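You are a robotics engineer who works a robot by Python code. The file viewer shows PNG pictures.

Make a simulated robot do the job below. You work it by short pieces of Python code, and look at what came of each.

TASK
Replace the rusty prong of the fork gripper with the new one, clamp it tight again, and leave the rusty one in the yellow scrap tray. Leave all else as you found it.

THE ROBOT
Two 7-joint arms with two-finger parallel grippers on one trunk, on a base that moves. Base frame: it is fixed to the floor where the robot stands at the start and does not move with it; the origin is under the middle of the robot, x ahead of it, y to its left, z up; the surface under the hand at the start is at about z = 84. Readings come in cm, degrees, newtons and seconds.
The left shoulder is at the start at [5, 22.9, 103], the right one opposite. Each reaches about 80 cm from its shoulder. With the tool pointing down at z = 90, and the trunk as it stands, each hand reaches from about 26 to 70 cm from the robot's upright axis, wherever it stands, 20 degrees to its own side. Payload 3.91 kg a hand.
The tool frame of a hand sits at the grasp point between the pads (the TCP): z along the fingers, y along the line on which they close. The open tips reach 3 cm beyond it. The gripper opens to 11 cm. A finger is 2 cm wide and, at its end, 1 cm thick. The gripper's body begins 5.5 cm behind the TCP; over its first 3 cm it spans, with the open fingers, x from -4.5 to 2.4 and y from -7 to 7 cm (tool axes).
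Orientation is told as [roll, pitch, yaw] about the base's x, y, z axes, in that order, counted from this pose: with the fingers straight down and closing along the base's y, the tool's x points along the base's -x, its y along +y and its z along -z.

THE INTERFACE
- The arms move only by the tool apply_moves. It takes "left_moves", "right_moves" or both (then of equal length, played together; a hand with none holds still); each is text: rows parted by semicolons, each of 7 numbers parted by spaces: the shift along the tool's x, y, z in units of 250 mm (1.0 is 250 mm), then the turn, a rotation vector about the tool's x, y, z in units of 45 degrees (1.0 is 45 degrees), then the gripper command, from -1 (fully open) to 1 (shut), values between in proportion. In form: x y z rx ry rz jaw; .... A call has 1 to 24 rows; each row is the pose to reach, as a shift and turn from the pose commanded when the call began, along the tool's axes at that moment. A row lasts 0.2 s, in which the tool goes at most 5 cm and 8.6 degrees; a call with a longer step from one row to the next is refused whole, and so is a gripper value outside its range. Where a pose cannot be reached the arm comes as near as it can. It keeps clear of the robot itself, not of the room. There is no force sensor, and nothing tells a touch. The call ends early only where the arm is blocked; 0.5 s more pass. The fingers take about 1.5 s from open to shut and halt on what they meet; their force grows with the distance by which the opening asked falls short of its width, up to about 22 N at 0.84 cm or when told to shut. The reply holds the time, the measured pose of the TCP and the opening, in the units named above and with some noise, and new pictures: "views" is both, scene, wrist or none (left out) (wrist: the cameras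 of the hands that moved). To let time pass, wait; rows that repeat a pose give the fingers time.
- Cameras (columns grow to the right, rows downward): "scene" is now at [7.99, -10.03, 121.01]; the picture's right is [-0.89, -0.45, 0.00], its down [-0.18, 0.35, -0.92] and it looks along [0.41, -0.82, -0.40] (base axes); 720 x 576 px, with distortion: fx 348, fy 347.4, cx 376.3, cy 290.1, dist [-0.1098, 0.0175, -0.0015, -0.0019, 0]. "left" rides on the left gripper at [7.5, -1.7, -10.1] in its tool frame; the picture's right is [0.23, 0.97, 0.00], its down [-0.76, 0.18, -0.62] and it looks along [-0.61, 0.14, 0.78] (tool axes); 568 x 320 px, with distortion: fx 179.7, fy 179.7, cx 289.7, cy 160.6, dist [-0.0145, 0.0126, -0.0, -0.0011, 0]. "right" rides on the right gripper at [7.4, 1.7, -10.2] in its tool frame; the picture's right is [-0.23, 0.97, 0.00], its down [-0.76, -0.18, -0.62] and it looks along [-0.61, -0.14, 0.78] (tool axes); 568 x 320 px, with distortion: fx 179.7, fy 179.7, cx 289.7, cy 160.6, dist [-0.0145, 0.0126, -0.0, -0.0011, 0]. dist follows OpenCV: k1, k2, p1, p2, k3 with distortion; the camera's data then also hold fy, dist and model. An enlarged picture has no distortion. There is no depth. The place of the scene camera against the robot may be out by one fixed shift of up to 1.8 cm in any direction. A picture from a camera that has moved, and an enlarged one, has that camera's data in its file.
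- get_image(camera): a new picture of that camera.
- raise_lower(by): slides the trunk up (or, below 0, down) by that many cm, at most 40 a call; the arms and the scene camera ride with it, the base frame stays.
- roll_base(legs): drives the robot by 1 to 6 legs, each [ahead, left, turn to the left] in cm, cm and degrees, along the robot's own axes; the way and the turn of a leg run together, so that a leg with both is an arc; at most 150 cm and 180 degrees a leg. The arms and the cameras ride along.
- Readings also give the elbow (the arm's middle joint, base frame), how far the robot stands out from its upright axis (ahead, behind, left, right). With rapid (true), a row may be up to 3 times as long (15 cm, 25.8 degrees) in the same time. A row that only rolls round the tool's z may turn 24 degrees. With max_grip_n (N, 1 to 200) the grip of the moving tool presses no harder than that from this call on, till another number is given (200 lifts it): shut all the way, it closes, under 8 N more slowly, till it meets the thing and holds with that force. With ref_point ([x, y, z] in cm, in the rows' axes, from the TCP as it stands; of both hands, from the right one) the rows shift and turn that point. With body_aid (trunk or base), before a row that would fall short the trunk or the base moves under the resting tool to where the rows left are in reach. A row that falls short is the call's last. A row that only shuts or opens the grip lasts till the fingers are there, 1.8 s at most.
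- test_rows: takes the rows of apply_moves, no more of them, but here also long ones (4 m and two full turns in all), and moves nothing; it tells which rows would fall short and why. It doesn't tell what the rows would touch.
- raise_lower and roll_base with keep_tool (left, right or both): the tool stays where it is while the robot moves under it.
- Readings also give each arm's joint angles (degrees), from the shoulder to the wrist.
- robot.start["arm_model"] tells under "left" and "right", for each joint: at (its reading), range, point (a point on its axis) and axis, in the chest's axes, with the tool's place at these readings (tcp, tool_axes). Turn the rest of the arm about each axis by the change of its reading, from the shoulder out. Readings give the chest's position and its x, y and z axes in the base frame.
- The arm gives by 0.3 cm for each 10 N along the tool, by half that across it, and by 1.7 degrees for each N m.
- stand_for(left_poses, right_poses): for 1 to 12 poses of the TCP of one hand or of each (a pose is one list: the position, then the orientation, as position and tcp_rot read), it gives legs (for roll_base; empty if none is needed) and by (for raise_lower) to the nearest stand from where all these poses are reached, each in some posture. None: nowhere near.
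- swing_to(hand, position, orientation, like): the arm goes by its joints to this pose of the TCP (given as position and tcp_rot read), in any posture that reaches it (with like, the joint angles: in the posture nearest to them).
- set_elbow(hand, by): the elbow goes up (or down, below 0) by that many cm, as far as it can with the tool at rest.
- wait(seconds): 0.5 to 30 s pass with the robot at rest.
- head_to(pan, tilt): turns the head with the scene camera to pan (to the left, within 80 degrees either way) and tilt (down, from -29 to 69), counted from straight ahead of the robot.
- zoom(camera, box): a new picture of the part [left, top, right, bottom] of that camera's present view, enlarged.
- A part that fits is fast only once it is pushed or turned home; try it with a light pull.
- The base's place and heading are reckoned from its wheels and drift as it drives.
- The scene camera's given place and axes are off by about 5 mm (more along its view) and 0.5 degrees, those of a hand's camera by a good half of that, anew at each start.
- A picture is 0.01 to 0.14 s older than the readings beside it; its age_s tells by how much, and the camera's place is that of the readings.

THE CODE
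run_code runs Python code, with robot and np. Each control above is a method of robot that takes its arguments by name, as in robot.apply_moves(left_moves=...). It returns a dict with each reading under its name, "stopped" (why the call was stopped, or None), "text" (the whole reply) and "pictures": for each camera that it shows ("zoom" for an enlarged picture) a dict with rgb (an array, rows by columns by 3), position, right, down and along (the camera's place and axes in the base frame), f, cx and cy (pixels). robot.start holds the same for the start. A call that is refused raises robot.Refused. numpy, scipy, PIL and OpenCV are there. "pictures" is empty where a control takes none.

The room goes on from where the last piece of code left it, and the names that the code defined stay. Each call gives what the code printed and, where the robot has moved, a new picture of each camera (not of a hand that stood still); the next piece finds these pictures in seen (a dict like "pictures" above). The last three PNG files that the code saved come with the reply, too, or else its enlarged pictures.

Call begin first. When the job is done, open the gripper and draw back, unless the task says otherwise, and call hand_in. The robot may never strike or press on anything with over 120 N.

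Request:
begin()

```text
The code runs in /workdir/runs/start0.
t: 0.0
left_position: [41.53, -3.41, 110.61]
left_tcp_rot: [0.1, 0.0, 0.2]
left_gripper_width: 11.0
left_joint angles: [114.2, 2.3, -71.6, 70.0, 108.1, -115.2, 75.8]
left_elbow: [33.11, 22.1, 116.35]
right_position: [32.19, -35.6, 113.1]
right_tcp_rot: [0.0, 0.0, 0.0]
right_gripper_width: 10.99
right_joint angles: [-2.3, 123.1, 35.1, 101.1, -48.7, 109.7, -150.0]
right_elbow: [7.24, -48.1, 120.91]
trunk travel left (down, up): [-25.0, 25.3]
robot x, y, heading: [-0.12, 0.15, -0.1]
stands out: [46.0, 29.5, 29.5, 55.5]
chest position: [-0.05, -0.03, 103.01]
chest axes: [[1.0, 0.0, 0.0], [0.0, 1.0, 0.0], [0.0, 0.0, 1.0]]
head pan, tilt: [-63.2, 23.3]
at 0 s; pictures: scene, right, left
```

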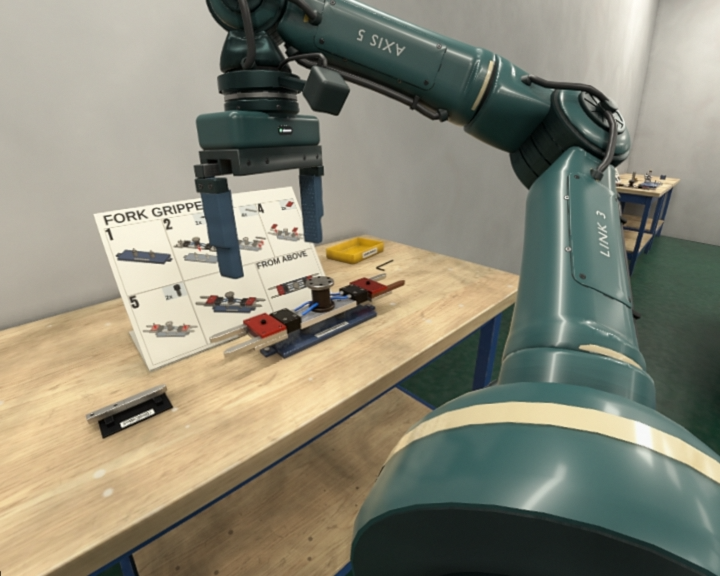

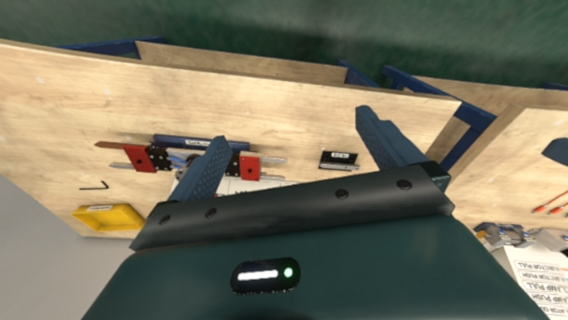

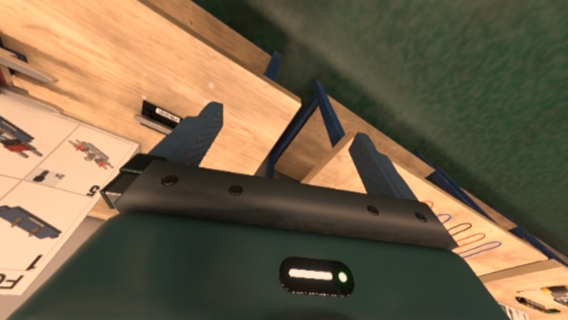

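```python
from PIL import Image
import numpy as np
def save(p,name):
    Image.fromarray(np.asarray(p['rgb']).astype(np.uint8)).save(name)
r=robot.zoom(camera='scene',box=[85,170,345,380]); save(r['pictures']['zoom'],'a.png')
print(r['text'])
r=robot.zoom(camera='scene',box=[200,230,420,380]); save(r['pictures']['zoom'],'b.png')
r=robot.zoom(camera='scene',box=[70,360,200,460]); save(r['pictures']['zoom'],'c.png')
print(robot.start.keys())
print(robot.start['arm_model'])
print({k:v for k,v in r['pictures']['zoom'].items() if k!='rgb'})
for c,p in robot.start['pictures'].items(): print(c,{k:v for k,v in p.items() if k!='rgb'})
```

```text
2.51 times; it has an f, cx and cy of its own
dict_keys(['stopped', 'text', 't', 'left_position', 'left_tcp_rot', 'left_gripper_width', 'left_joint angles', 'left_elbow', 'right_position', 'right_tcp_rot', 'right_gripper_width', 'right_joint angles', 'right_elbow', 'trunk travel left (down, up)', 'robot x, y, heading', 'stands out', 'chest position', 'chest axes', 'head pan, tilt', 'pictures', 'arm_model'])
{'left': {'at': [114.16, 2.31, -71.59, 70.05, 108.07, -115.17, 75.83], 'range': [[-66.0, 170.0], [-23.0, 147.0], [-147.0, 147.0], [2.0, 144.0], [-164.0, 164.0], [-115.0, 115.0], [-172.0, 172.0]], 'point': [[5.0, 16.46, 0.0], [5.0, 22.9, 0.0], [13.48, 23.28, 3.8], [33.07, 22.25, 13.28], [36.99, 14.55, 17.93], [41.53, -3.34, 26.6], [41.52, -3.34, 21.1]], 'axis': [[0.0, -1.0, 0.0], [-0.4092, 0.0, 0.9124], [-0.9117, -0.0403, -0.4089], [0.3999, -0.3156, -0.8605], [-0.2224, 0.8774, -0.4251], [-0.9693, -0.2457, 0.0001], [0.0002, -0.0001, 1.0]], 'slides': [False, False, False, False, False, False, False], 'tcp': [41.52, -3.34, 7.6], 'tool_axes': [[-1.0, -0.001, 0.0002], [-0.001, 1.0, 0.0001], [-0.0002, 0.0001, -1.0]]}, 'right': {'at': [-2.25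, 123.08, 35.13, 101.13, -48.7, 109.66, -150.05], 'range': [[-66.0, 170.0], [-23.0, 147.0], [-147.0, 147.0], [2.0, 144.0], [-164.0, 164.0], [-115.0, 115.0], [-172.0, 172.0]], 'point': [[5.0, -16.46, 0.0], [5.0, -22.9, 0.0], [5.2, -30.69, 5.07], [7.34, -48.25, 17.81], [15.54, -45.26, 22.28], [32.19, -35.67, 29.13], [32.19, -35.68, 23.63]], 'axis': [[0.0, -1.0, 0.0], [-0.9992, 0.0, 0.0393], [0.0214, -0.8379, 0.5454], [-0.5481, 0.4464, 0.7073], [0.8163, 0.4699, 0.336], [-0.4988, 0.8667, -0.0004], [-0.0003, -0.0006, -1.0]], 'slides': [False, False, False, False, False, False, False], 'tcp': [32.19, -35.68, 10.13], 'tool_axes': [[-1.0, 0.0006, 0.0003], [0.0006, 1.0, -0.0006], [-0.0003, -0.0006, -1.0]]}}
{'position': array([  7.99, -10.03, 121.01]), 'right': array([-0.8926, -0.4509,  0.    ]), 'down': array([-0.1787,  0.3538, -0.9181]), 'along': array([ 0.4139, -0.8195, -0.3963]), 'f': 1554.6, 'cx': 1532.1, 'cy': -301.3, 'age_s': 0.113}
scene {'position': array([  7.99, -10.03, 121.01]), 'right': array([-0.8926, -0.4509,  0.    ]), 'down': array([-0.1787,  0.3538, -0.9181]), 'along': array([ 0.4139, -0.8195, -0.3963]), 'f': 348.0, 'cx': 376.3, 'cy': 290.1, 'fy': 347.4, 'dist': array([-0.1098,  0.0175, -0.0015, -0.0019,  0.    ]), 'model': 'radial', 'age_s': 0.113}
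right {'position': array([ 24.92, -33.99, 123.41]), 'right': array([ 0.2273,  0.9738, -0.0016]), 'down': array([ 0.7618, -0.1767,  0.6232]), 'along': array([ 0.6066, -0.1429, -0.782 ]), 'f': 179.7, 'cx': 289.7, 'cy': 160.6, 'fy': 179.7, 'dist': array([-0.0145,  0.0126, -0.    , -0.0011,  0.    ]), 'model': 'radial', 'age_s': 0.117}
left {'position': array([ 33.96,  -5.19, 120.72]), 'right': array([-2.286e-01,  9.735e-01, -3.000e-04]), 'down': array([0.7612, 0.179 , 0.6233]), 'along': array([ 0.6068,  0.1424, -0.7819]), 'f': 179.7, 'cx': 289.7, 'cy': 160.6, 'fy': 179.7, 'dist': array([-0.0145,  0.0126, -0.    , -0.0011,  0.    ]), 'model': 'radial', 'age_s': 0.107}
at 0 s; pictures: a.png, b.png, c.png
```

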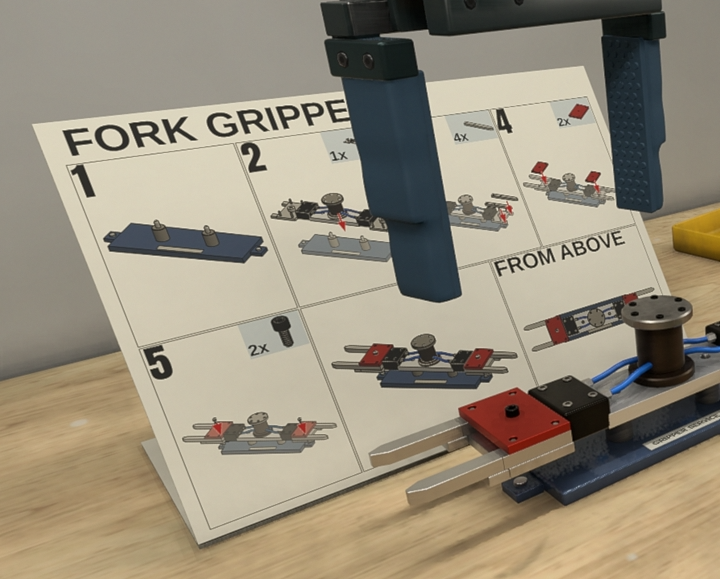

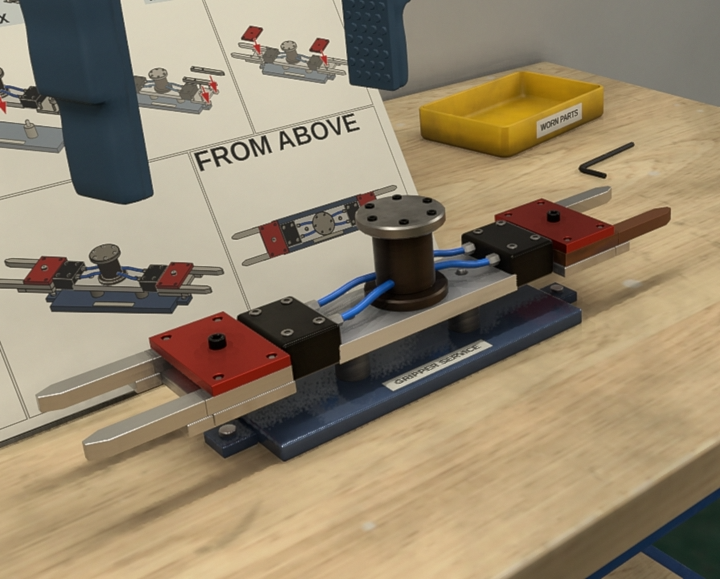

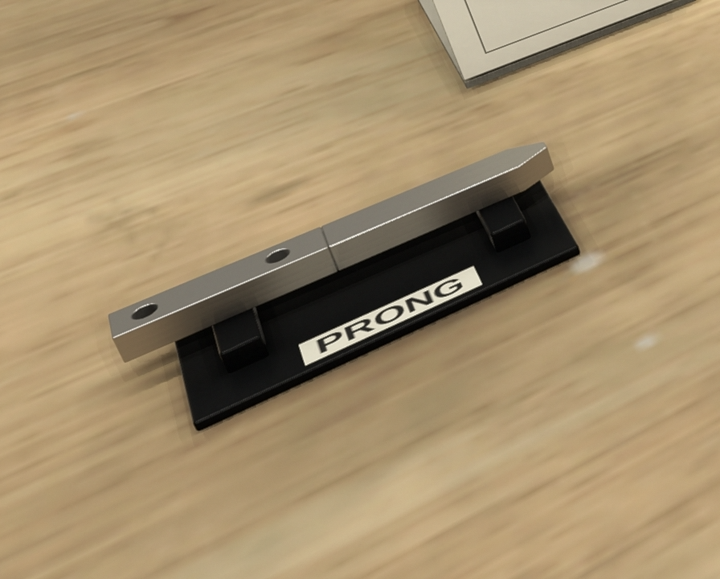

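```python
import cv2
from scipy.spatial.transform import Rotation as R
np.set_printoptions(precision=2,suppress=True,linewidth=150)
def ray(p,u,v):
    if 'dist' in p and p.get('dist') is not None:
        K=np.array([[p['f'],0,p['cx']],[0,p.get('fy',p['f']),p['cy']],[0,0,1]])
        x,y=cv2.undistortPoints(np.array([[[u,v]]],float),K,np.array(p['dist'],float))[0,0]
    else:
        x,y=(u-p['cx'])/p['f'],(v-p['cy'])/p['f']
    d=x*np.array(p['right'])+y*np.array(p['down'])+np.array(p['along'])
    return np.array(p['position'],float),d/np.linalg.norm(d)
def onz(p,u,v,z):
    o,d=ray(p,u,v); return o+d*(z-o[2])/d[2]
def proj(p,X):
    X=np.array(X,float)-np.array(p['position'])
    x,y,z=X@np.array(p['right']),X@np.array(p['down']),X@np.array(p['along'])
    x/=z;y/=z
    if 'dist' in p and p.get('dist') is not None:
        k1,k2,p1,p2,k3=p['dist'];r2=x*x+y*y
        f=1+k1*r2+k2*r2*r2+k3*r2**3
        x,y=x*f+2*p1*x*y+p2*(r2+2*x*x),y*f+p1*(r2+2*y*y)+2*p2*x*y
    return np.array([p['f']*x+p['cx'],p.get('fy',p['f'])*y+p['cy']])
def tri(*obs):
    A=np.zeros((3,3));b=np.zeros(3);rs=[]
    for p,u,v in obs:
        o,d=ray(p,u,v);M=np.eye(3)-np.outer(d,d);A+=M;b+=M@o;rs.append((o,d))
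    X=np.linalg.solve(A,b)
    return X,[round(float(np.linalg.norm(np.cross(X-o,d))),3) for o,d in rs]
S=robot.start['pictures']
s=S['scene']
for n,(u,v) in dict(tray=(355,252),key=(383,265),base1=(286,358),base2=(377,316),prong=(135,425),edge1=(30,575),edge2=(500,305),corner=(520,275),corner2=(390,242),sheet1=(150,372),sheet2=(330,295)).items():
    print(n,onz(s,u,v,84))
print(tri((s,320,283),(S['right'],193,160)))
print(tri((s,262,322),(S['right'],250,166)))
print(tri((s,369,284),(S['right'],139,157)))
print(tri((s,384,265),(S['right'],97,187)))
```

```text
tray [  69.13 -114.07   84.  ]
key [  53.94 -105.8    84.  ]
base1 [ 47.22 -50.46  84.  ]
base2 [ 39.74 -73.25  84.  ]
prong [ 55.54 -25.98  84.  ]
edge1 [44.85 -8.34 84.  ]
edge2 [ 15.07 -92.02  84.  ]
corner [  12.68 -116.69   84.  ]
corner2 [  63.51 -132.     84.  ]
sheet1 [ 66.02 -35.04  84.  ]
sheet2 [ 55.94 -78.25  84.  ]
(array([ 40.41, -54.46,  98.95]), [0.58, 0.58])
(array([ 49.47, -48.8 ,  91.77]), [0.544, 0.544])
(array([ 40.52, -71.11,  92.6 ]), [0.068, 0.068])
(array([ 49.98, -98.01,  87.  ]), [0.108, 0.108])
at 0 s; pictures: none, as the robot has not moved
```

```python
ims=[]
for pan,tilt in [(-80,45),(-30,50),(30,45),(80,45)]:
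    r=robot.head_to(pan=pan,tilt=tilt); ims.append(r['pictures']['scene']['rgb'])
    print({k:v for k,v in r['pictures']['scene'].items() if k!='rgb'})
im=np.vstack([np.hstack(ims[:2]),np.hstack(ims[2:])])
Image.fromarray(im).save('a.png')
r=robot.head_to(pan=-30,tilt=35)
```

```text
{'position': array([  4.61,  -9.52, 117.03]), 'right': array([-0.98, -0.17,  0.  ]), 'down': array([-0.12,  0.7 , -0.71]), 'along': array([ 0.12, -0.7 , -0.71]), 'f': 348.0, 'cx': 376.3, 'cy': 290.1, 'fy': 347.4, 'dist': array([-0.11,  0.02, -0.  , -0.  ,  0.  ]), 'model': 'radial', 'age_s': 0.092}
{'position': array([ 10.8 ,  -4.56, 116.21]), 'right': array([-0.5 , -0.87,  0.  ]), 'down': array([-0.66,  0.38, -0.64]), 'along': array([ 0.56, -0.32, -0.77]), 'f': 348.0, 'cx': 376.3, 'cy': 290.1, 'fy': 347.4, 'dist': array([-0.11,  0.02, -0.  , -0.  ,  0.  ]), 'model': 'radial', 'age_s': 0.101}
{'position': array([ 11.31,   4.81, 117.03]), 'right': array([ 0.5 , -0.87,  0.  ]), 'down': array([-0.61, -0.35, -0.71]), 'along': array([ 0.61,  0.35, -0.71]), 'f': 348.0, 'cx': 376.3, 'cy': 290.1, 'fy': 347.4, 'dist': array([-0.11,  0.02, -0.  , -0.  ,  0.  ]), 'model': 'radial', 'age_s': 0.095}
{'position': array([  4.62,   9.51, 117.03]), 'right': array([ 0.98, -0.17,  0.  ]), 'down': array([-0.12, -0.7 , -0.71]), 'along': array([ 0.12,  0.7 , -0.71]), 'f': 348.0, 'cx': 376.3, 'cy': 290.1, 'fy': 347.4, 'dist': array([-0.11,  0.02, -0.  , -0.  ,  0.  ]), 'model': 'radial', 'age_s': 0.104}
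at 8 s; pictures: scene, a.png
```

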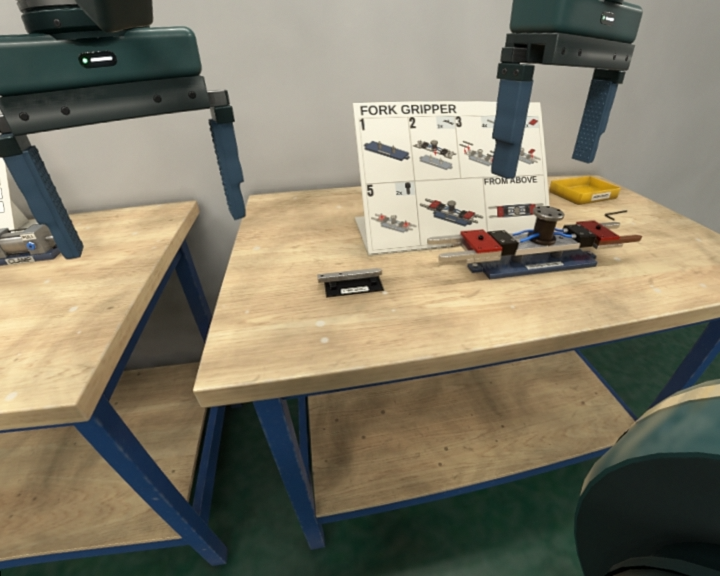

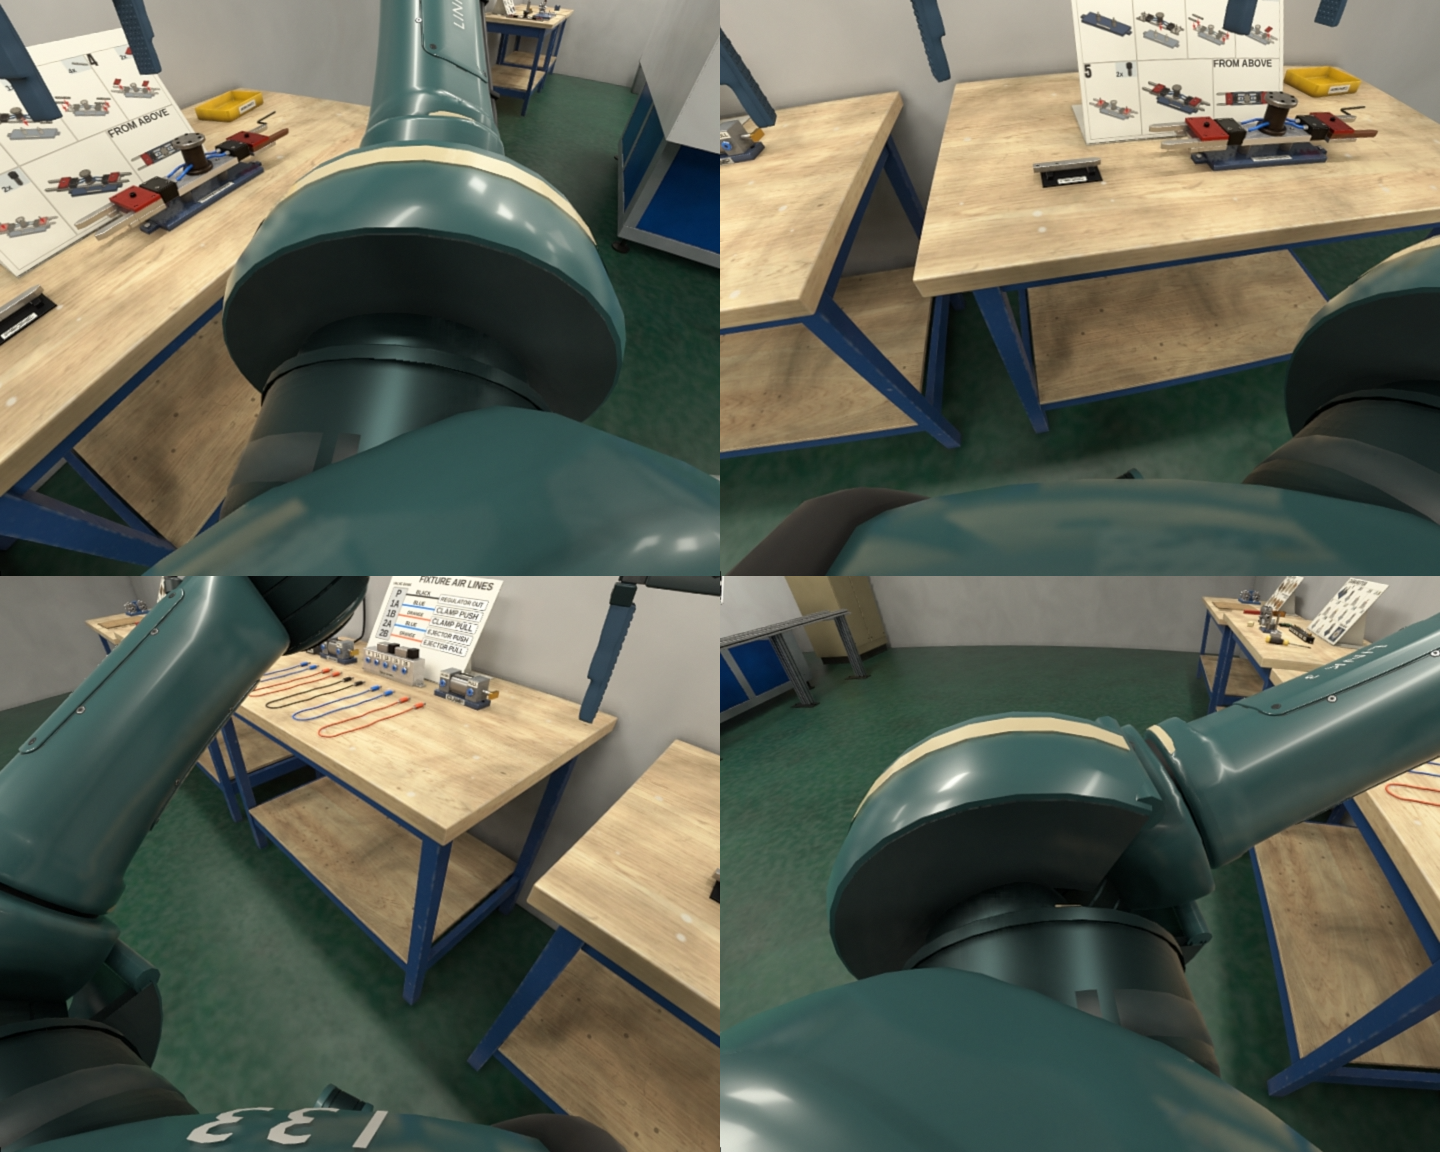

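```python
s=seen['scene']
a=onz(s,195,391,84);b=onz(s,715,303,84);print(a,b,np.degrees(np.arctan2(*(b-a)[1::-1])))
r=robot.roll_base(legs=[[0,0,-19],[3,-45,0]])
print(r['text'])
r=robot.head_to(pan=0,tilt=35)
```

```text
[47.24  0.91 84.  ] [ 20.07 -82.26  84.  ] -108.09370478981278
t: 14.0
left_position: [26.53, -59.68, 110.51]
left_tcp_rot: [-0.1, 0.1, -18.6]
left_gripper_width: 11.0
left_joint angles: [114.2, 2.3, -71.6, 70.0, 108.1, -115.2, 75.8]
left_elbow: [26.88, -32.49, 116.42]
right_position: [7.4, -87.18, 113.21]
right_tcp_rot: [0.0, 0.1, -18.8]
right_gripper_width: 10.99
right_joint angles: [-2.3, 123.1, 35.1, 101.1, -48.7, 109.7, -150.0]
right_elbow: [-20.03, -91.3, 120.74]
trunk travel left (down, up): [-25.0, 25.3]
robot x, y, heading: [-11.9, -43.15, -18.3]
stands out: [46.0, 29.5, 29.5, 55.5]
chest position: [-11.63, -43.2, 102.94]
chest axes: [[0.947, -0.3212, 0.0001], [0.3212, 0.947, -0.0003], [0.0, 0.0003, 1.0]]
head pan, tilt: [-30.0, 35.0]
at 15 s; pictures: scene, right, left
```

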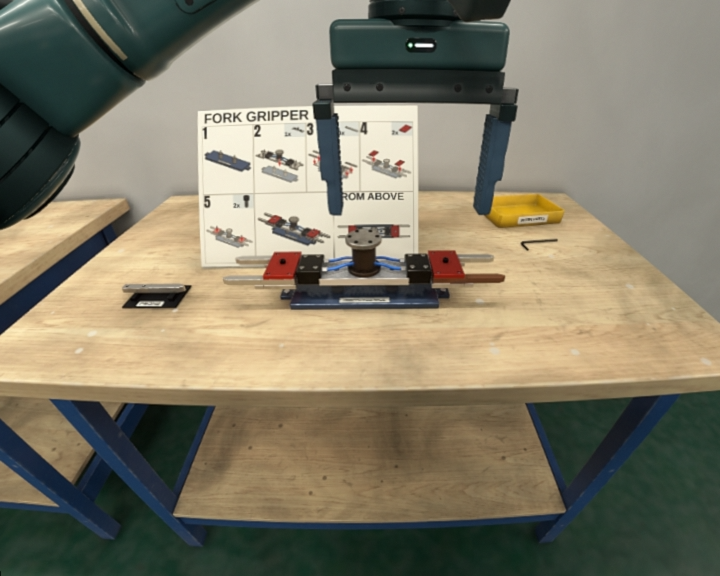

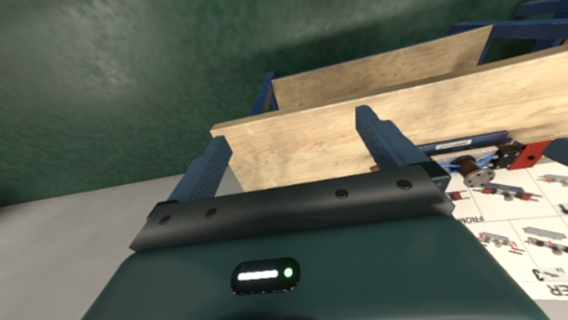

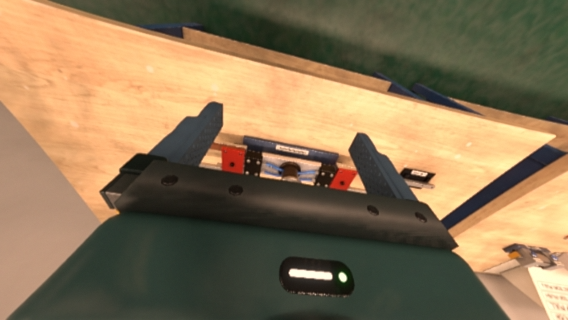

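```python
TH=-18.3
RW=R.from_euler('z',TH,degrees=True).as_matrix(); OW=np.array([-11.63,-43.2,0])
def W(p): return RW.T@(np.array(p,float)-OW)
def B(p): return RW@np.array(p,float)+OW
R0=np.diag([-1.,1,-1])
def rotm(rpy): return R.from_euler('xyz',rpy,degrees=True).as_matrix()@R0
def rpy(M): return R.from_matrix(M@R0.T).as_euler('xyz',degrees=True)
def camW(p):
    q=dict(p); q['position']=W(p['position'])
    for k in ('right','down','along'): q[k]=RW.T@np.array(p[k])
    return q
last=r
JAW={'left':-1.,'right':-1.}
def meas(h,r=None):
    r=r or last
    return W(r[h+'_position']), RW.T@rotm(r[h+'_tcp_rot'])
CMD={h:meas(h) for h in ('left','right')}
def jw(w): return float(np.clip(1-2*w/11.,-1,1))
def mkrows(h,poses,start=None):
    p0,M0=start or CMD[h]; rows=[]
    for p,M,j in poses:
        d=M0.T@(p-p0)/25.; rv=R.from_matrix(M0.T@M).as_rotvec(degrees=True)/45.
        rows.append(' '.join('%.5f'%v for v in [*d,*rv,j]))
    return '; '.join(rows)
def interp(p0,M0,p1,M1,j,step=4.,astep=8.):
    rv=R.from_matrix(M0.T@M1).as_rotvec()
    n=max(1,int(np.ceil(max(np.linalg.norm(p1-p0)/step,np.degrees(np.linalg.norm(rv))/astep)-1e-6)))
    return [(p0+(p1-p0)*i/n,M0@R.from_rotvec(rv*i/n).as_matrix(),j) for i in range(1,n+1)]
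def status(h):
    p,M=meas(h); pc,Mc=CMD[h]
    print(h,'at',p,'rpy',rpy(M),'err',p-pc,'%.1fdeg'%np.degrees(R.from_matrix(Mc.T@M).magnitude()),'w',last[h+'_gripper_width'],'J',last[h+'_joint angles'],'t',last['t'])
def play(h,poses,quiet=False,chunk=20,**kw):
    global last
    for i in range(0,len(poses),chunk):
        ch=poses[i:i+chunk]
        last=robot.apply_moves(**{h+'_moves':mkrows(h,ch)},views='none',**kw)
        JAW[h]=ch[-1][2]
        CMD[h]=(ch[-1][0].copy(),ch[-1][1].copy())
        if last['stopped']:
            print('STOPPED',last['stopped']); status(h); print(last['text']); CMD[h]=meas(h); return False
    if not quiet: status(h)
    return True
def go(h,p=None,o=None,j=None,step=4.,astep=8.,d=None,**kw):
    p0,M0=CMD[h]
    p1=p0.copy() if p is None else np.array(p,float)
    if d is not None: p1=p1+np.array(d,float)
    M1=M0 if o is None else (o if np.shape(o)==(3,3) else rotm(o))
    return play(h,interp(p0,M0,p1,M1,JAW[h] if j is None else j,step,astep),**kw)
def test(h,p,o):
    p0,M0=CMD[h]
    M1=o if np.shape(o)==(3,3) else rotm(o)
    print(robot.test_rows(**{h+'_moves':mkrows(h,[(np.array(p,float),M1,JAW[h])])})['text'])
def pic(c): return camW(robot.get_image(camera=c)['pictures'][c])
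def zm(c,box,name=None):
    q=camW(robot.zoom(camera=c,box=[int(round(b)) for b in box])['pictures']['zoom'])
    if name: save(q,name)
    return q
def zat(c,X,half,name=None,p=None):
    p=p or pic(c); u,v=proj(p,X); H,Wd=p['rgb'].shape[:2]
    hv=half*H/Wd
    u=np.clip(u,half,Wd-half); v=np.clip(v,hv,H-hv)
    return zm(c,[u-half,v-hv,u+half,v+hv],name)
status('left');status('right')
go('left',[38,25,113],[0,0,0])
zm('scene',[195,100,425,275],'a.png')
zm('scene',[300,115,420,200],'b.png')
zm('scene',[195,185,335,275],'c.png')
```

```text
left at [ 41.41  -3.72 110.5 ] rpy [-0.1  0.1 -0.3] err [0. 0. 0.] 0.0deg w 11.0 J [114.2, 2.3, -71.6, 70.0, 108.1, -115.2, 75.8] t 15.3
right at [ 31.88 -35.83 113.19] rpy [ 0.   0.1 -0.5] err [0. 0. 0.] 0.0deg w 10.99 J [-2.3, 123.1, 35.1, 101.1, -48.7, 109.7, -150.0] t 15.3
left at [ 38.02  25.14 113.17] rpy [ 0.1  0.  -0. ] err [0.02 0.14 0.17] 0.1deg w 11.0 J [143.0, 49.0, -105.8, 95.6, 127.0, -111.4, 49.3] t 17.4
at 17 s; pictures: scene, left, a.png, b.png, c.png
```

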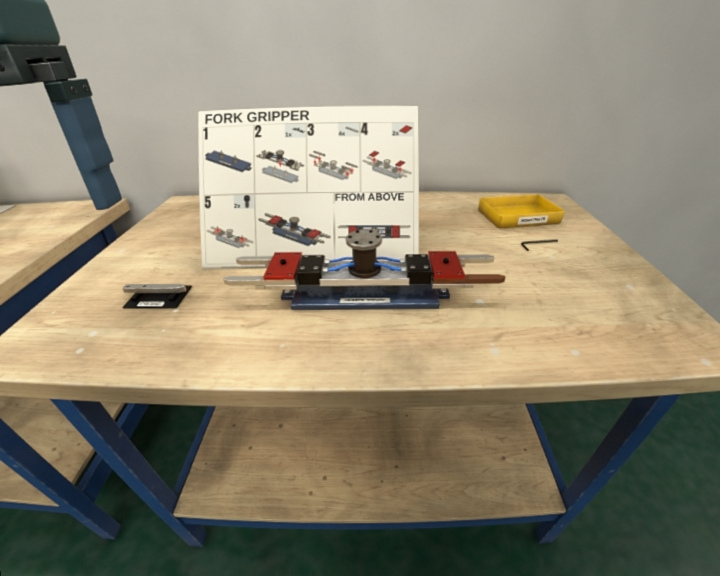

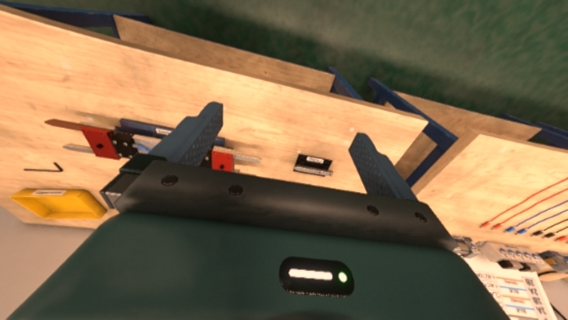

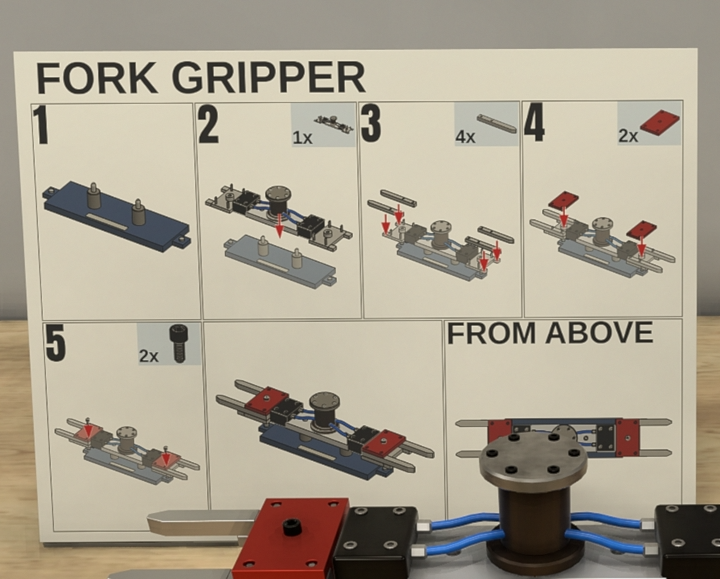

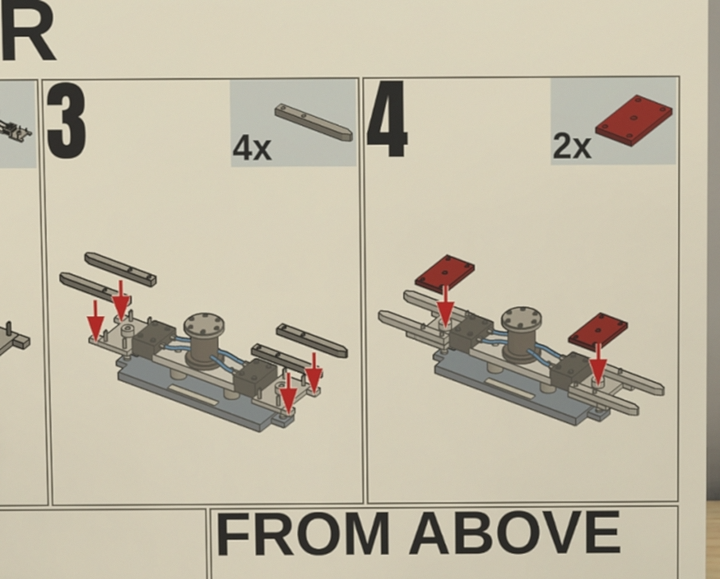

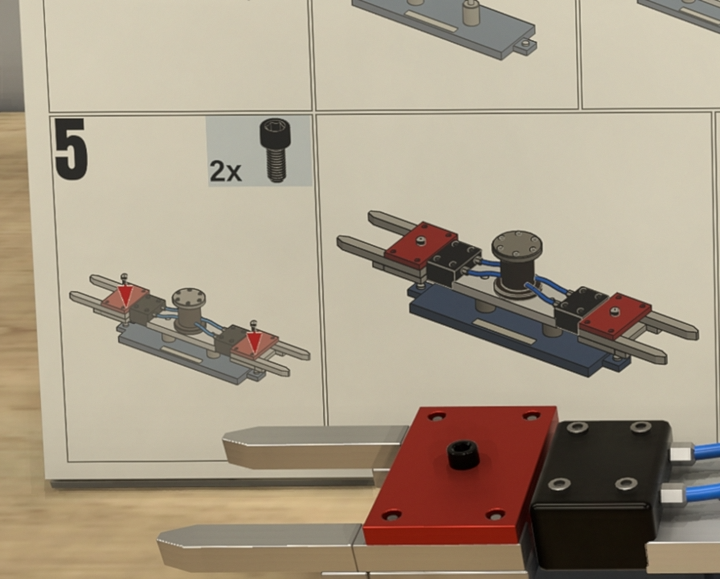

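```python
zm('scene',[250,140,310,188],'a.png')
zm('scene',[400,225,515,317],'b.png')
zm('scene',[470,180,580,268],'c.png')
s=camW(seen['scene'])
print(s['position'])
for n,(u,v,z) in dict(tray=(520,222,84),key=(521,243,84),key2=(557,241,84),base1=(291,308,84),base2=(438,308,84),prong=(123,308,84),edge1=(30,383,84),edge2=(690,382,84),sheet1=(202,267,84),screw=(447,261,92),screw2=(283,262,92)).items():
    print(n,onz(s,u,v,z))
```

```text
[ 13.43  -0.1  118.85]
tray [ 92.76 -36.83  84.  ]
key [ 81.27 -32.9   84.  ]
key2 [ 82.44 -41.97  84.  ]
base1 [58.22 13.5  84.  ]
base2 [ 58.04 -10.54  84.  ]
prong [58.12 42.93 84.  ]
edge1 [41.16 47.1  84.  ]
edge2 [ 40.77 -43.37  84.  ]
sheet1 [71.47 34.03 84.  ]
screw [ 59.53 -11.35  92.  ]
screw2 [59.43 13.84 92.  ]
at 17 s; pictures: a.png, b.png, c.png
```

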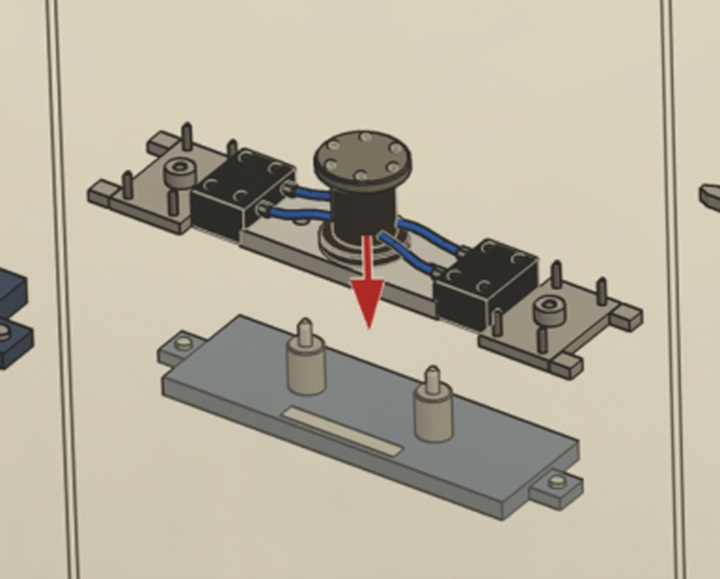

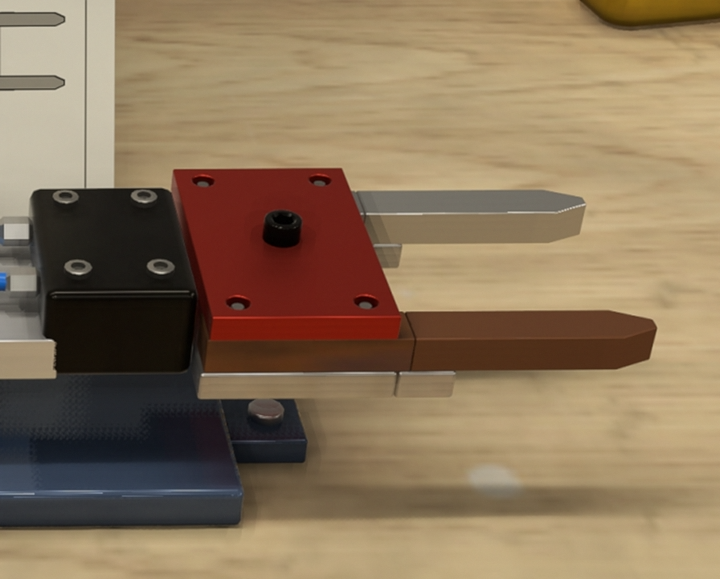

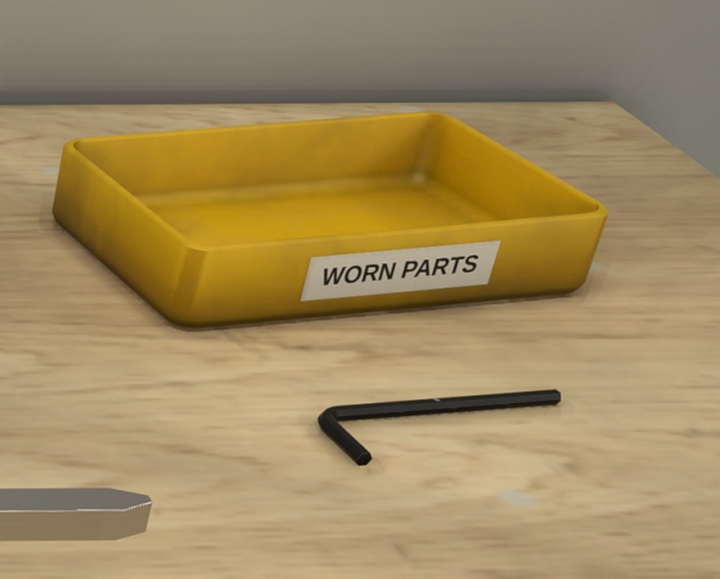

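```python
S0=camW(seen['scene'])
last=robot.roll_base(legs=[[7,-11,0]])
print(last['text'])
CMD={h:meas(h) for h in ('left','right')}
status('left');status('right')
test('right',[60,-30,103],[0,0,0])
```

```text
t: 19.2
left_position: [35.28, -44.03, 113.17]
left_tcp_rot: [0.3, 0.0, -18.2]
left_gripper_width: 11.0
left_joint angles: [142.9, 48.9, -105.7, 95.6, 126.9, -111.4, 49.5]
left_elbow: [23.61, -19.46, 119.93]
right_position: [10.29, -100.07, 113.13]
right_tcp_rot: [0.0, 0.1, -18.8]
right_gripper_width: 10.99
right_joint angles: [-2.2, 123.0, 35.1, 101.2, -48.7, 109.6, -150.0]
right_elbow: [-17.07, -104.01, 120.94]
trunk travel left (down, up): [-25.1, 25.2]
robot x, y, heading: [-8.93, -55.6, -18.8]
stands out: [42.7, 29.5, 51.9, 55.6]
chest position: [-8.56, -55.72, 103.07]
chest axes: [[0.9468, -0.3219, -0.0002], [0.3219, 0.9468, 0.0001], [0.0002, -0.0002, 1.0]]
head pan, tilt: [0.0, 35.0]
left at [ 44.8   13.94 113.17] rpy [0.3 0.  0.1] err [0. 0. 0.] 0.0deg w 11.0 J [142.9, 48.9, -105.7, 95.6, 126.9, -111.4, 49.5] t 19.2
right at [ 38.67 -47.11 113.13] rpy [ 0.   0.1 -0.5] err [0. 0. 0.] 0.0deg w 10.99 J [-2.2, 123.0, 35.1, 101.2, -48.7, 109.6, -150.0] t 19.2
right hand would fall short: row 1 (row 1: joint 1, 2 at its end (1 is at the shoulder); short by 2.2 cm and 0.0 degrees; another posture of the arm reaches the last pose; with body_aid the robot looks for a place from which the rows are in reach)
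at 19 s; pictures: scene, right, left
```

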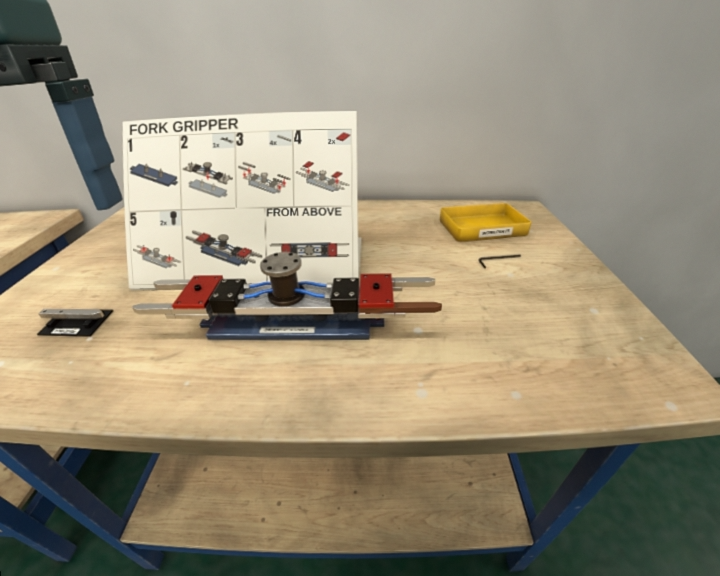

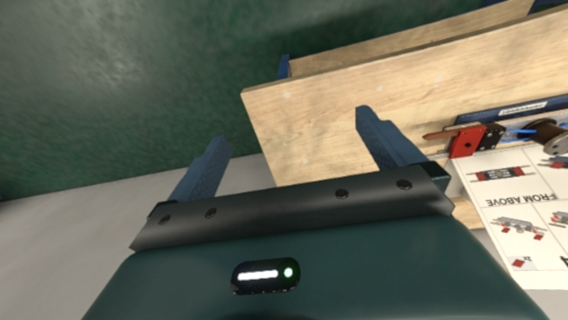

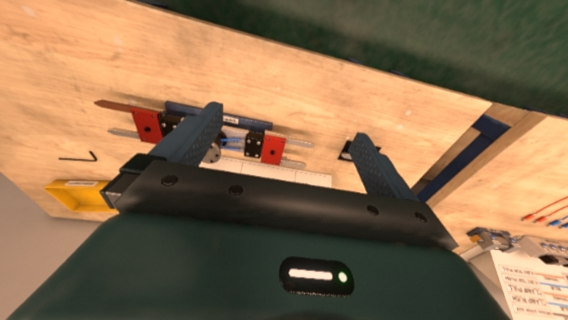

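```python
from scipy.optimize import least_squares
AM=robot.start['arm_model']
def fk(h,q,full=False):
    m=AM[h]; T=np.eye(4); pts=[]
    for i in range(7):
        a=np.array(m['axis'][i]);a/=np.linalg.norm(a);p=np.array(m['point'][i])
        pts.append(T[:3,:3]@p+T[:3,3])
        Rm=R.from_rotvec(a*np.radians(q[i]-m['at'][i])).as_matrix()
        Ti=np.eye(4);Ti[:3,:3]=Rm;Ti[:3,3]=p-Rm@p
        T=T@Ti
    p=T[:3,:3]@np.array(m['tcp'])+T[:3,3]; M=T[:3,:3]@np.array(m['tool_axes']).T
    return (p,M,pts) if full else (p,M)
def chest(r=None):
    r=r or last
    return W(r['chest position']), RW.T@np.array(r['chest axes']).T
def fkW(h,q,ch=None):
    c,A=ch or chest(); p,M,pts=fk(h,q,True); return c+A@p,A@M,[c+A@x for x in pts]
for h in ('left','right'):
    p,M,_=fkW(h,last[h+'_joint angles']); print(p,rpy(M),meas(h)[0])
def ik(h,p,M,q0,ch=None,wreg=0.02):
    c,A=ch or chest(); pc=A.T@(np.array(p,float)-c); Mc=A.T@M
    rg=np.array(AM[h]['range']); mid=rg.mean(1); half=(rg[:,1]-rg[:,0])/2
    def f(q):
        pp,MM=fk(h,q)
        return np.r_[pp-pc,R.from_matrix(Mc.T@MM).as_rotvec()*30,wreg*5*((q-mid)/half)**3]
    s=least_squares(f,np.clip(q0,rg[:,0]+1,rg[:,1]-1),bounds=(rg[:,0],rg[:,1]),max_nfev=60)
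    return s.x,np.linalg.norm(s.fun[:6])
def iks(h,p,o,n=14,ch=None):
    M=o if np.shape(o)==(3,3) else rotm(o)
    rg=np.array(AM[h]['range']); out=[]; rs=np.random.RandomState(0)
    for i in range(n):
        q,e=ik(h,p,M,rs.uniform(rg[:,0],rg[:,1]),ch)
        if e<0.1 and not any(np.abs(q-x).max()<15 for x in out):
            out.append(q); print(np.round(q),'elbow',fkW(h,q,ch)[2][3],'margin',np.round(np.minimum(q-rg[:,0],rg[:,1]-q).min()))
    return out
s=camW(seen['scene']); l=camW(seen['left']); rr=camW(seen['right'])
print('screw',tri((s,378,286),(l,148,128),(rr,468,143)))
print('key bend',tri((s,480,259),(l,95,160)), 'key end',tri((s,521,256),(l,59,158)))
print('rusty tip',tri((s,441,305),(l,95,102),(rr,423,137)))
print('corner',tri((s,540,201),(l,48,216)))
iks('right',[58,-13,100],[0,0,0]);print()
iks('left',[58,-13,100],[0,0,0]);
```

```text
[ 44.94  14.11 113.14] [ 0.25 -0.02  0.11] [ 44.8   13.94 113.17]
[ 38.73 -46.87 113.16] [ 0.04 -0.02 -0.53] [ 38.67 -47.11 113.13]
screw (array([ 61.58, -11.97,  90.27]), [0.395, 0.15, 0.276])
key bend (array([ 78.96, -32.01,  85.04]), [0.069, 0.069]) key end (array([ 80.66, -41.04,  84.72]), [0.137, 0.137])
rusty tip (array([ 58.59, -20.95,  89.08]), [0.488, 0.208, 0.355])
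corner (array([110.04, -57.07,  85.51]), [0.238, 0.238])
[ 116.    8. -102.   66.  -64.   94. -124.] elbow [ 39.68 -36.68 116.17] margin 21.0
[113.   9. -97.  66. 113. -96.  57.] elbow [ 40.14 -36.88 115.11] margin 19.0

[ 115.    3. -101.   61.  -64.   94. -123.] elbow [ 40.33  11.12 115.87] margin 21.0
[113.   3. -96.  61. 112. -97.  58.] elbow [ 40.81  11.3  114.76] margin 18.0
at 19 s; pictures: none, as the robot has not moved
```

```python
def swing(h,p,o,like=None):
    global last
    M=o if np.shape(o)==(3,3) else rotm(o)
    kw={} if like is None else dict(like=[float(x) for x in like])
    last=robot.swing_to(hand=h,position=[float(x) for x in B(p)],orientation=[float(x) for x in rpy(RW@M)],**kw)
    CMD[h]=(np.array(p,float),M.copy())
    if last['stopped']: print('STOPPED',last['stopped']); CMD[h]=meas(h)
    status(h)
qs=iks('right',[50,-42,110],[0,0,0])
```

```text
[ 135.   51. -107.   87.  -63.  111. -144.] elbow [ 26.55 -56.96 117.57] margin 4.0
[ 136.   51. -107.   87.  117. -110.   36.] elbow [ 26.5  -56.94 117.64] margin 5.0
[152. -23. 133.  87.  35.  88. 139.] elbow [ 26.55 -23.22 128.17] margin 0.0
[ 152.  -23.  133.   87. -145.  -88.  -41.] elbow [ 26.54 -23.22 128.17] margin 0.0
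at 19 s; pictures: none, as the robot has not moved
```

```python
swing('right',[54,-36,107],[0,0,0],like=[125,30,-105,75,-63,100,-135])
```

```text
right at [ 53.99 -36.01 106.87] rpy [-0.1  0.   0.2] err [-0.01 -0.01 -0.13] 0.2deg w 10.99 J [125.1, 42.4, -100.3, 83.3, -65.7, 106.4, -138.6] t 24.4
at 24 s; pictures: scene, right
```

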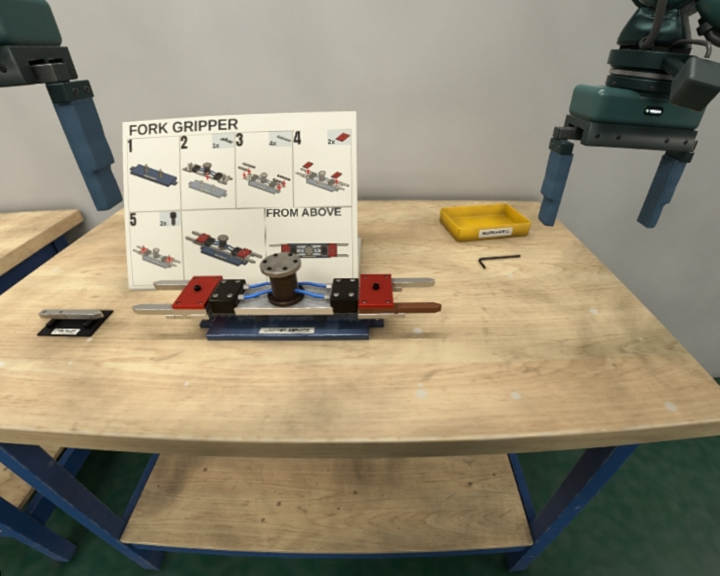

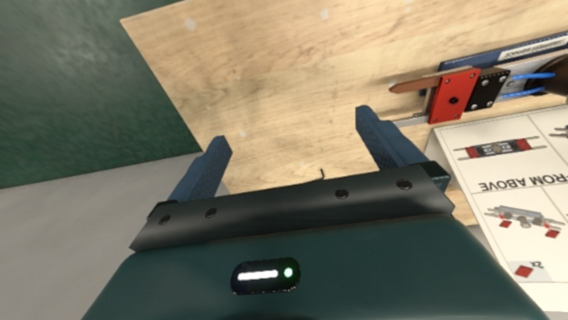

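```python
go('left',[38,16,108],[0,0,0])
go('left',[36,16,108],[0,0,-100],astep=20)
l=pic('left'); zm('left',[0,0,568,320],'a.png')
```

```text
left at [ 38.21  16.03 107.93] rpy [ 0.3 -0.2  0. ] err [ 0.21  0.03 -0.07] 0.4deg w 11.0 J [144.9, 63.2, -104.8, 116.5, 127.6, -109.7, 57.2] t 25.5
Traceback (most recent call last):
  File "code11", line 3, in <module>
    go('left',[36,16,108],[0,0,-100],astep=20)
    ~~^^^^^^^^^^^^^^^^^^^^^^^^^^^^^^^^^^^^^^^^
  File "code5", line 49, in go
    return play(h,interp(p0,M0,p1,M1,JAW[h] if j is None else j,step,astep),**kw)
  File "code5", line 37, in play
    last=robot.apply_moves(**{h+'_moves':mkrows(h,ch)},views='none',**kw)
Refused: row 1 steps farther than a row can; nothing moved
at 25 s; pictures: scene, left
```

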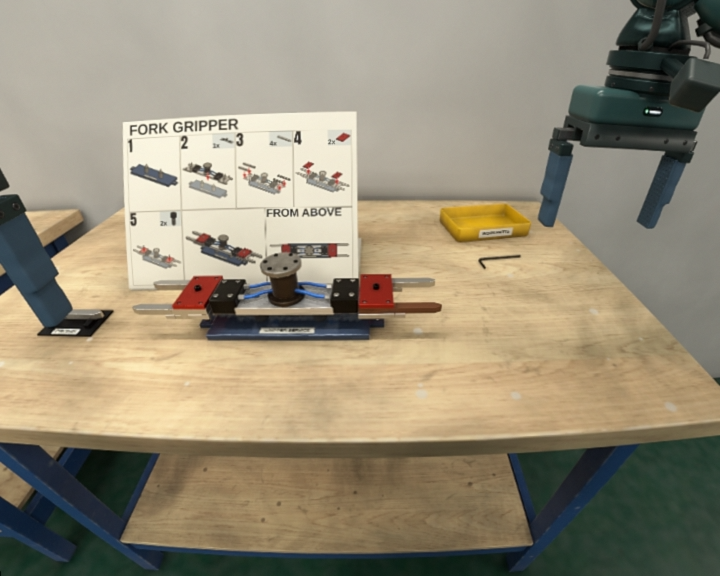

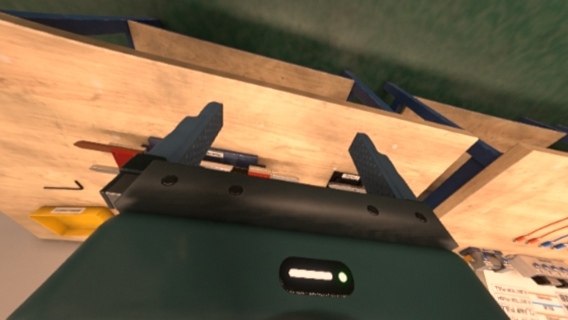

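```python
go('left',o=[0,0,-80],astep=20)
l=pic('left'); zm('left',[0,0,568,320],'a.png')
```

```text
left at [ 38.1   16.07 108.03] rpy [  0.1  -0.1 -80.2] err [0.1  0.07 0.03] 0.2deg w 11.0 J [135.9, 63.8, -93.8, 116.1, 126.5, -113.2, -20.4] t 26.6
at 27 s; pictures: scene, left, a.png
```

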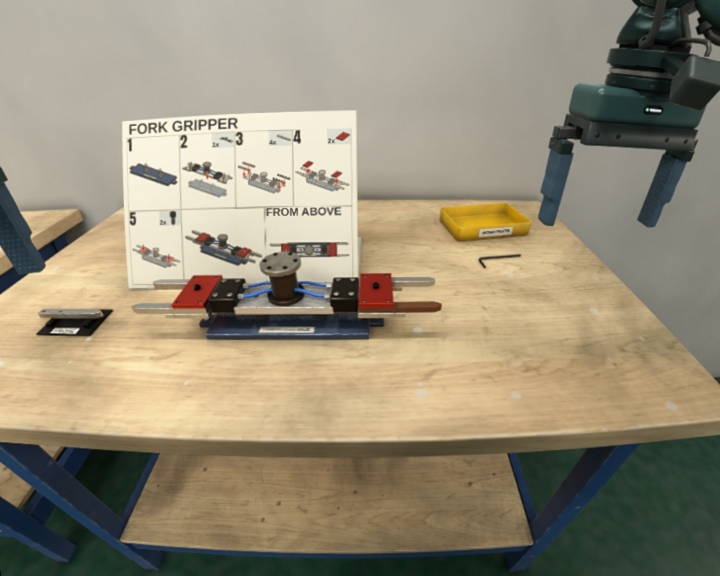

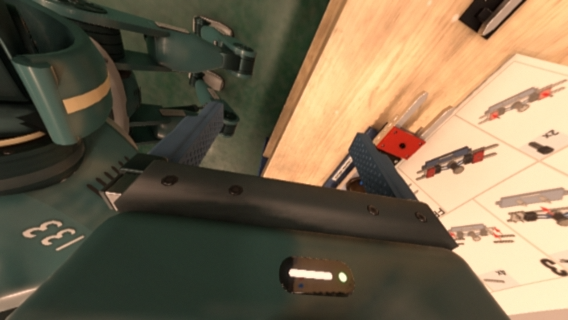

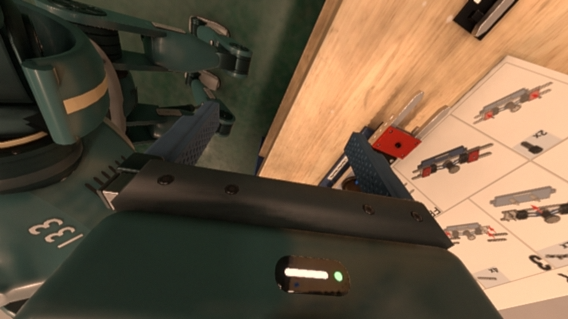

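```python
print(onz(l,254,62,6),onz(l,237,120,6),onz(l,254,62,30),onz(l,237,120,30))
s=camW(seen['scene'])
print('leg foot',onz(s,503,568,0),onz(s,135,570,0)); 
print('shelf',tri((s,330,552),(s,330,552)) if 0 else [onz(s,330,552,z) for z in (10,15,20,25)])
zm('left',[130,0,330,160],'a.png')
go('left',o=[0,0,0],astep=20)
go('left',[42,20,108])
print(robot.stand_for(right_poses=[[*B([80,-38,87]),0,0,TH+10]])['text'])
```

```text
[24.69 -2.64  6.  ] [ 23.73 -41.12   6.  ] [26.94  2.87 30.  ] [ 26.19 -27.38  30.  ]
leg foot [ 48.73 -48.35   0.  ] [46.96 59.03  0.  ]
shelf [array([51.65,  0.98, 10.  ]), array([50.21,  0.42, 15.  ]), array([48.77, -0.14, 20.  ]), array([47.33, -0.7 , 25.  ])]
left at [ 38.03  15.94 107.89] rpy [ 0.3 -0.1  0. ] err [ 0.03 -0.06 -0.11] 0.3deg w 11.0 J [146.2, 62.9, -105.9, 116.2, 128.2, -109.7, 56.9] t 27.8
left at [ 42.12  20.04 108.07] rpy [ 0.1  0.  -0.4] err [0.12 0.04 0.07] 0.4deg w 11.0 J [142.1, 64.0, -106.8, 107.3, 121.1, -112.2, 46.2] t 28.7
legs: [[7.5, -7.5, 0.0], [0.0, 0.0, 30.0]]
by: 0.0
at 29 s; pictures: scene, left, a.png
```

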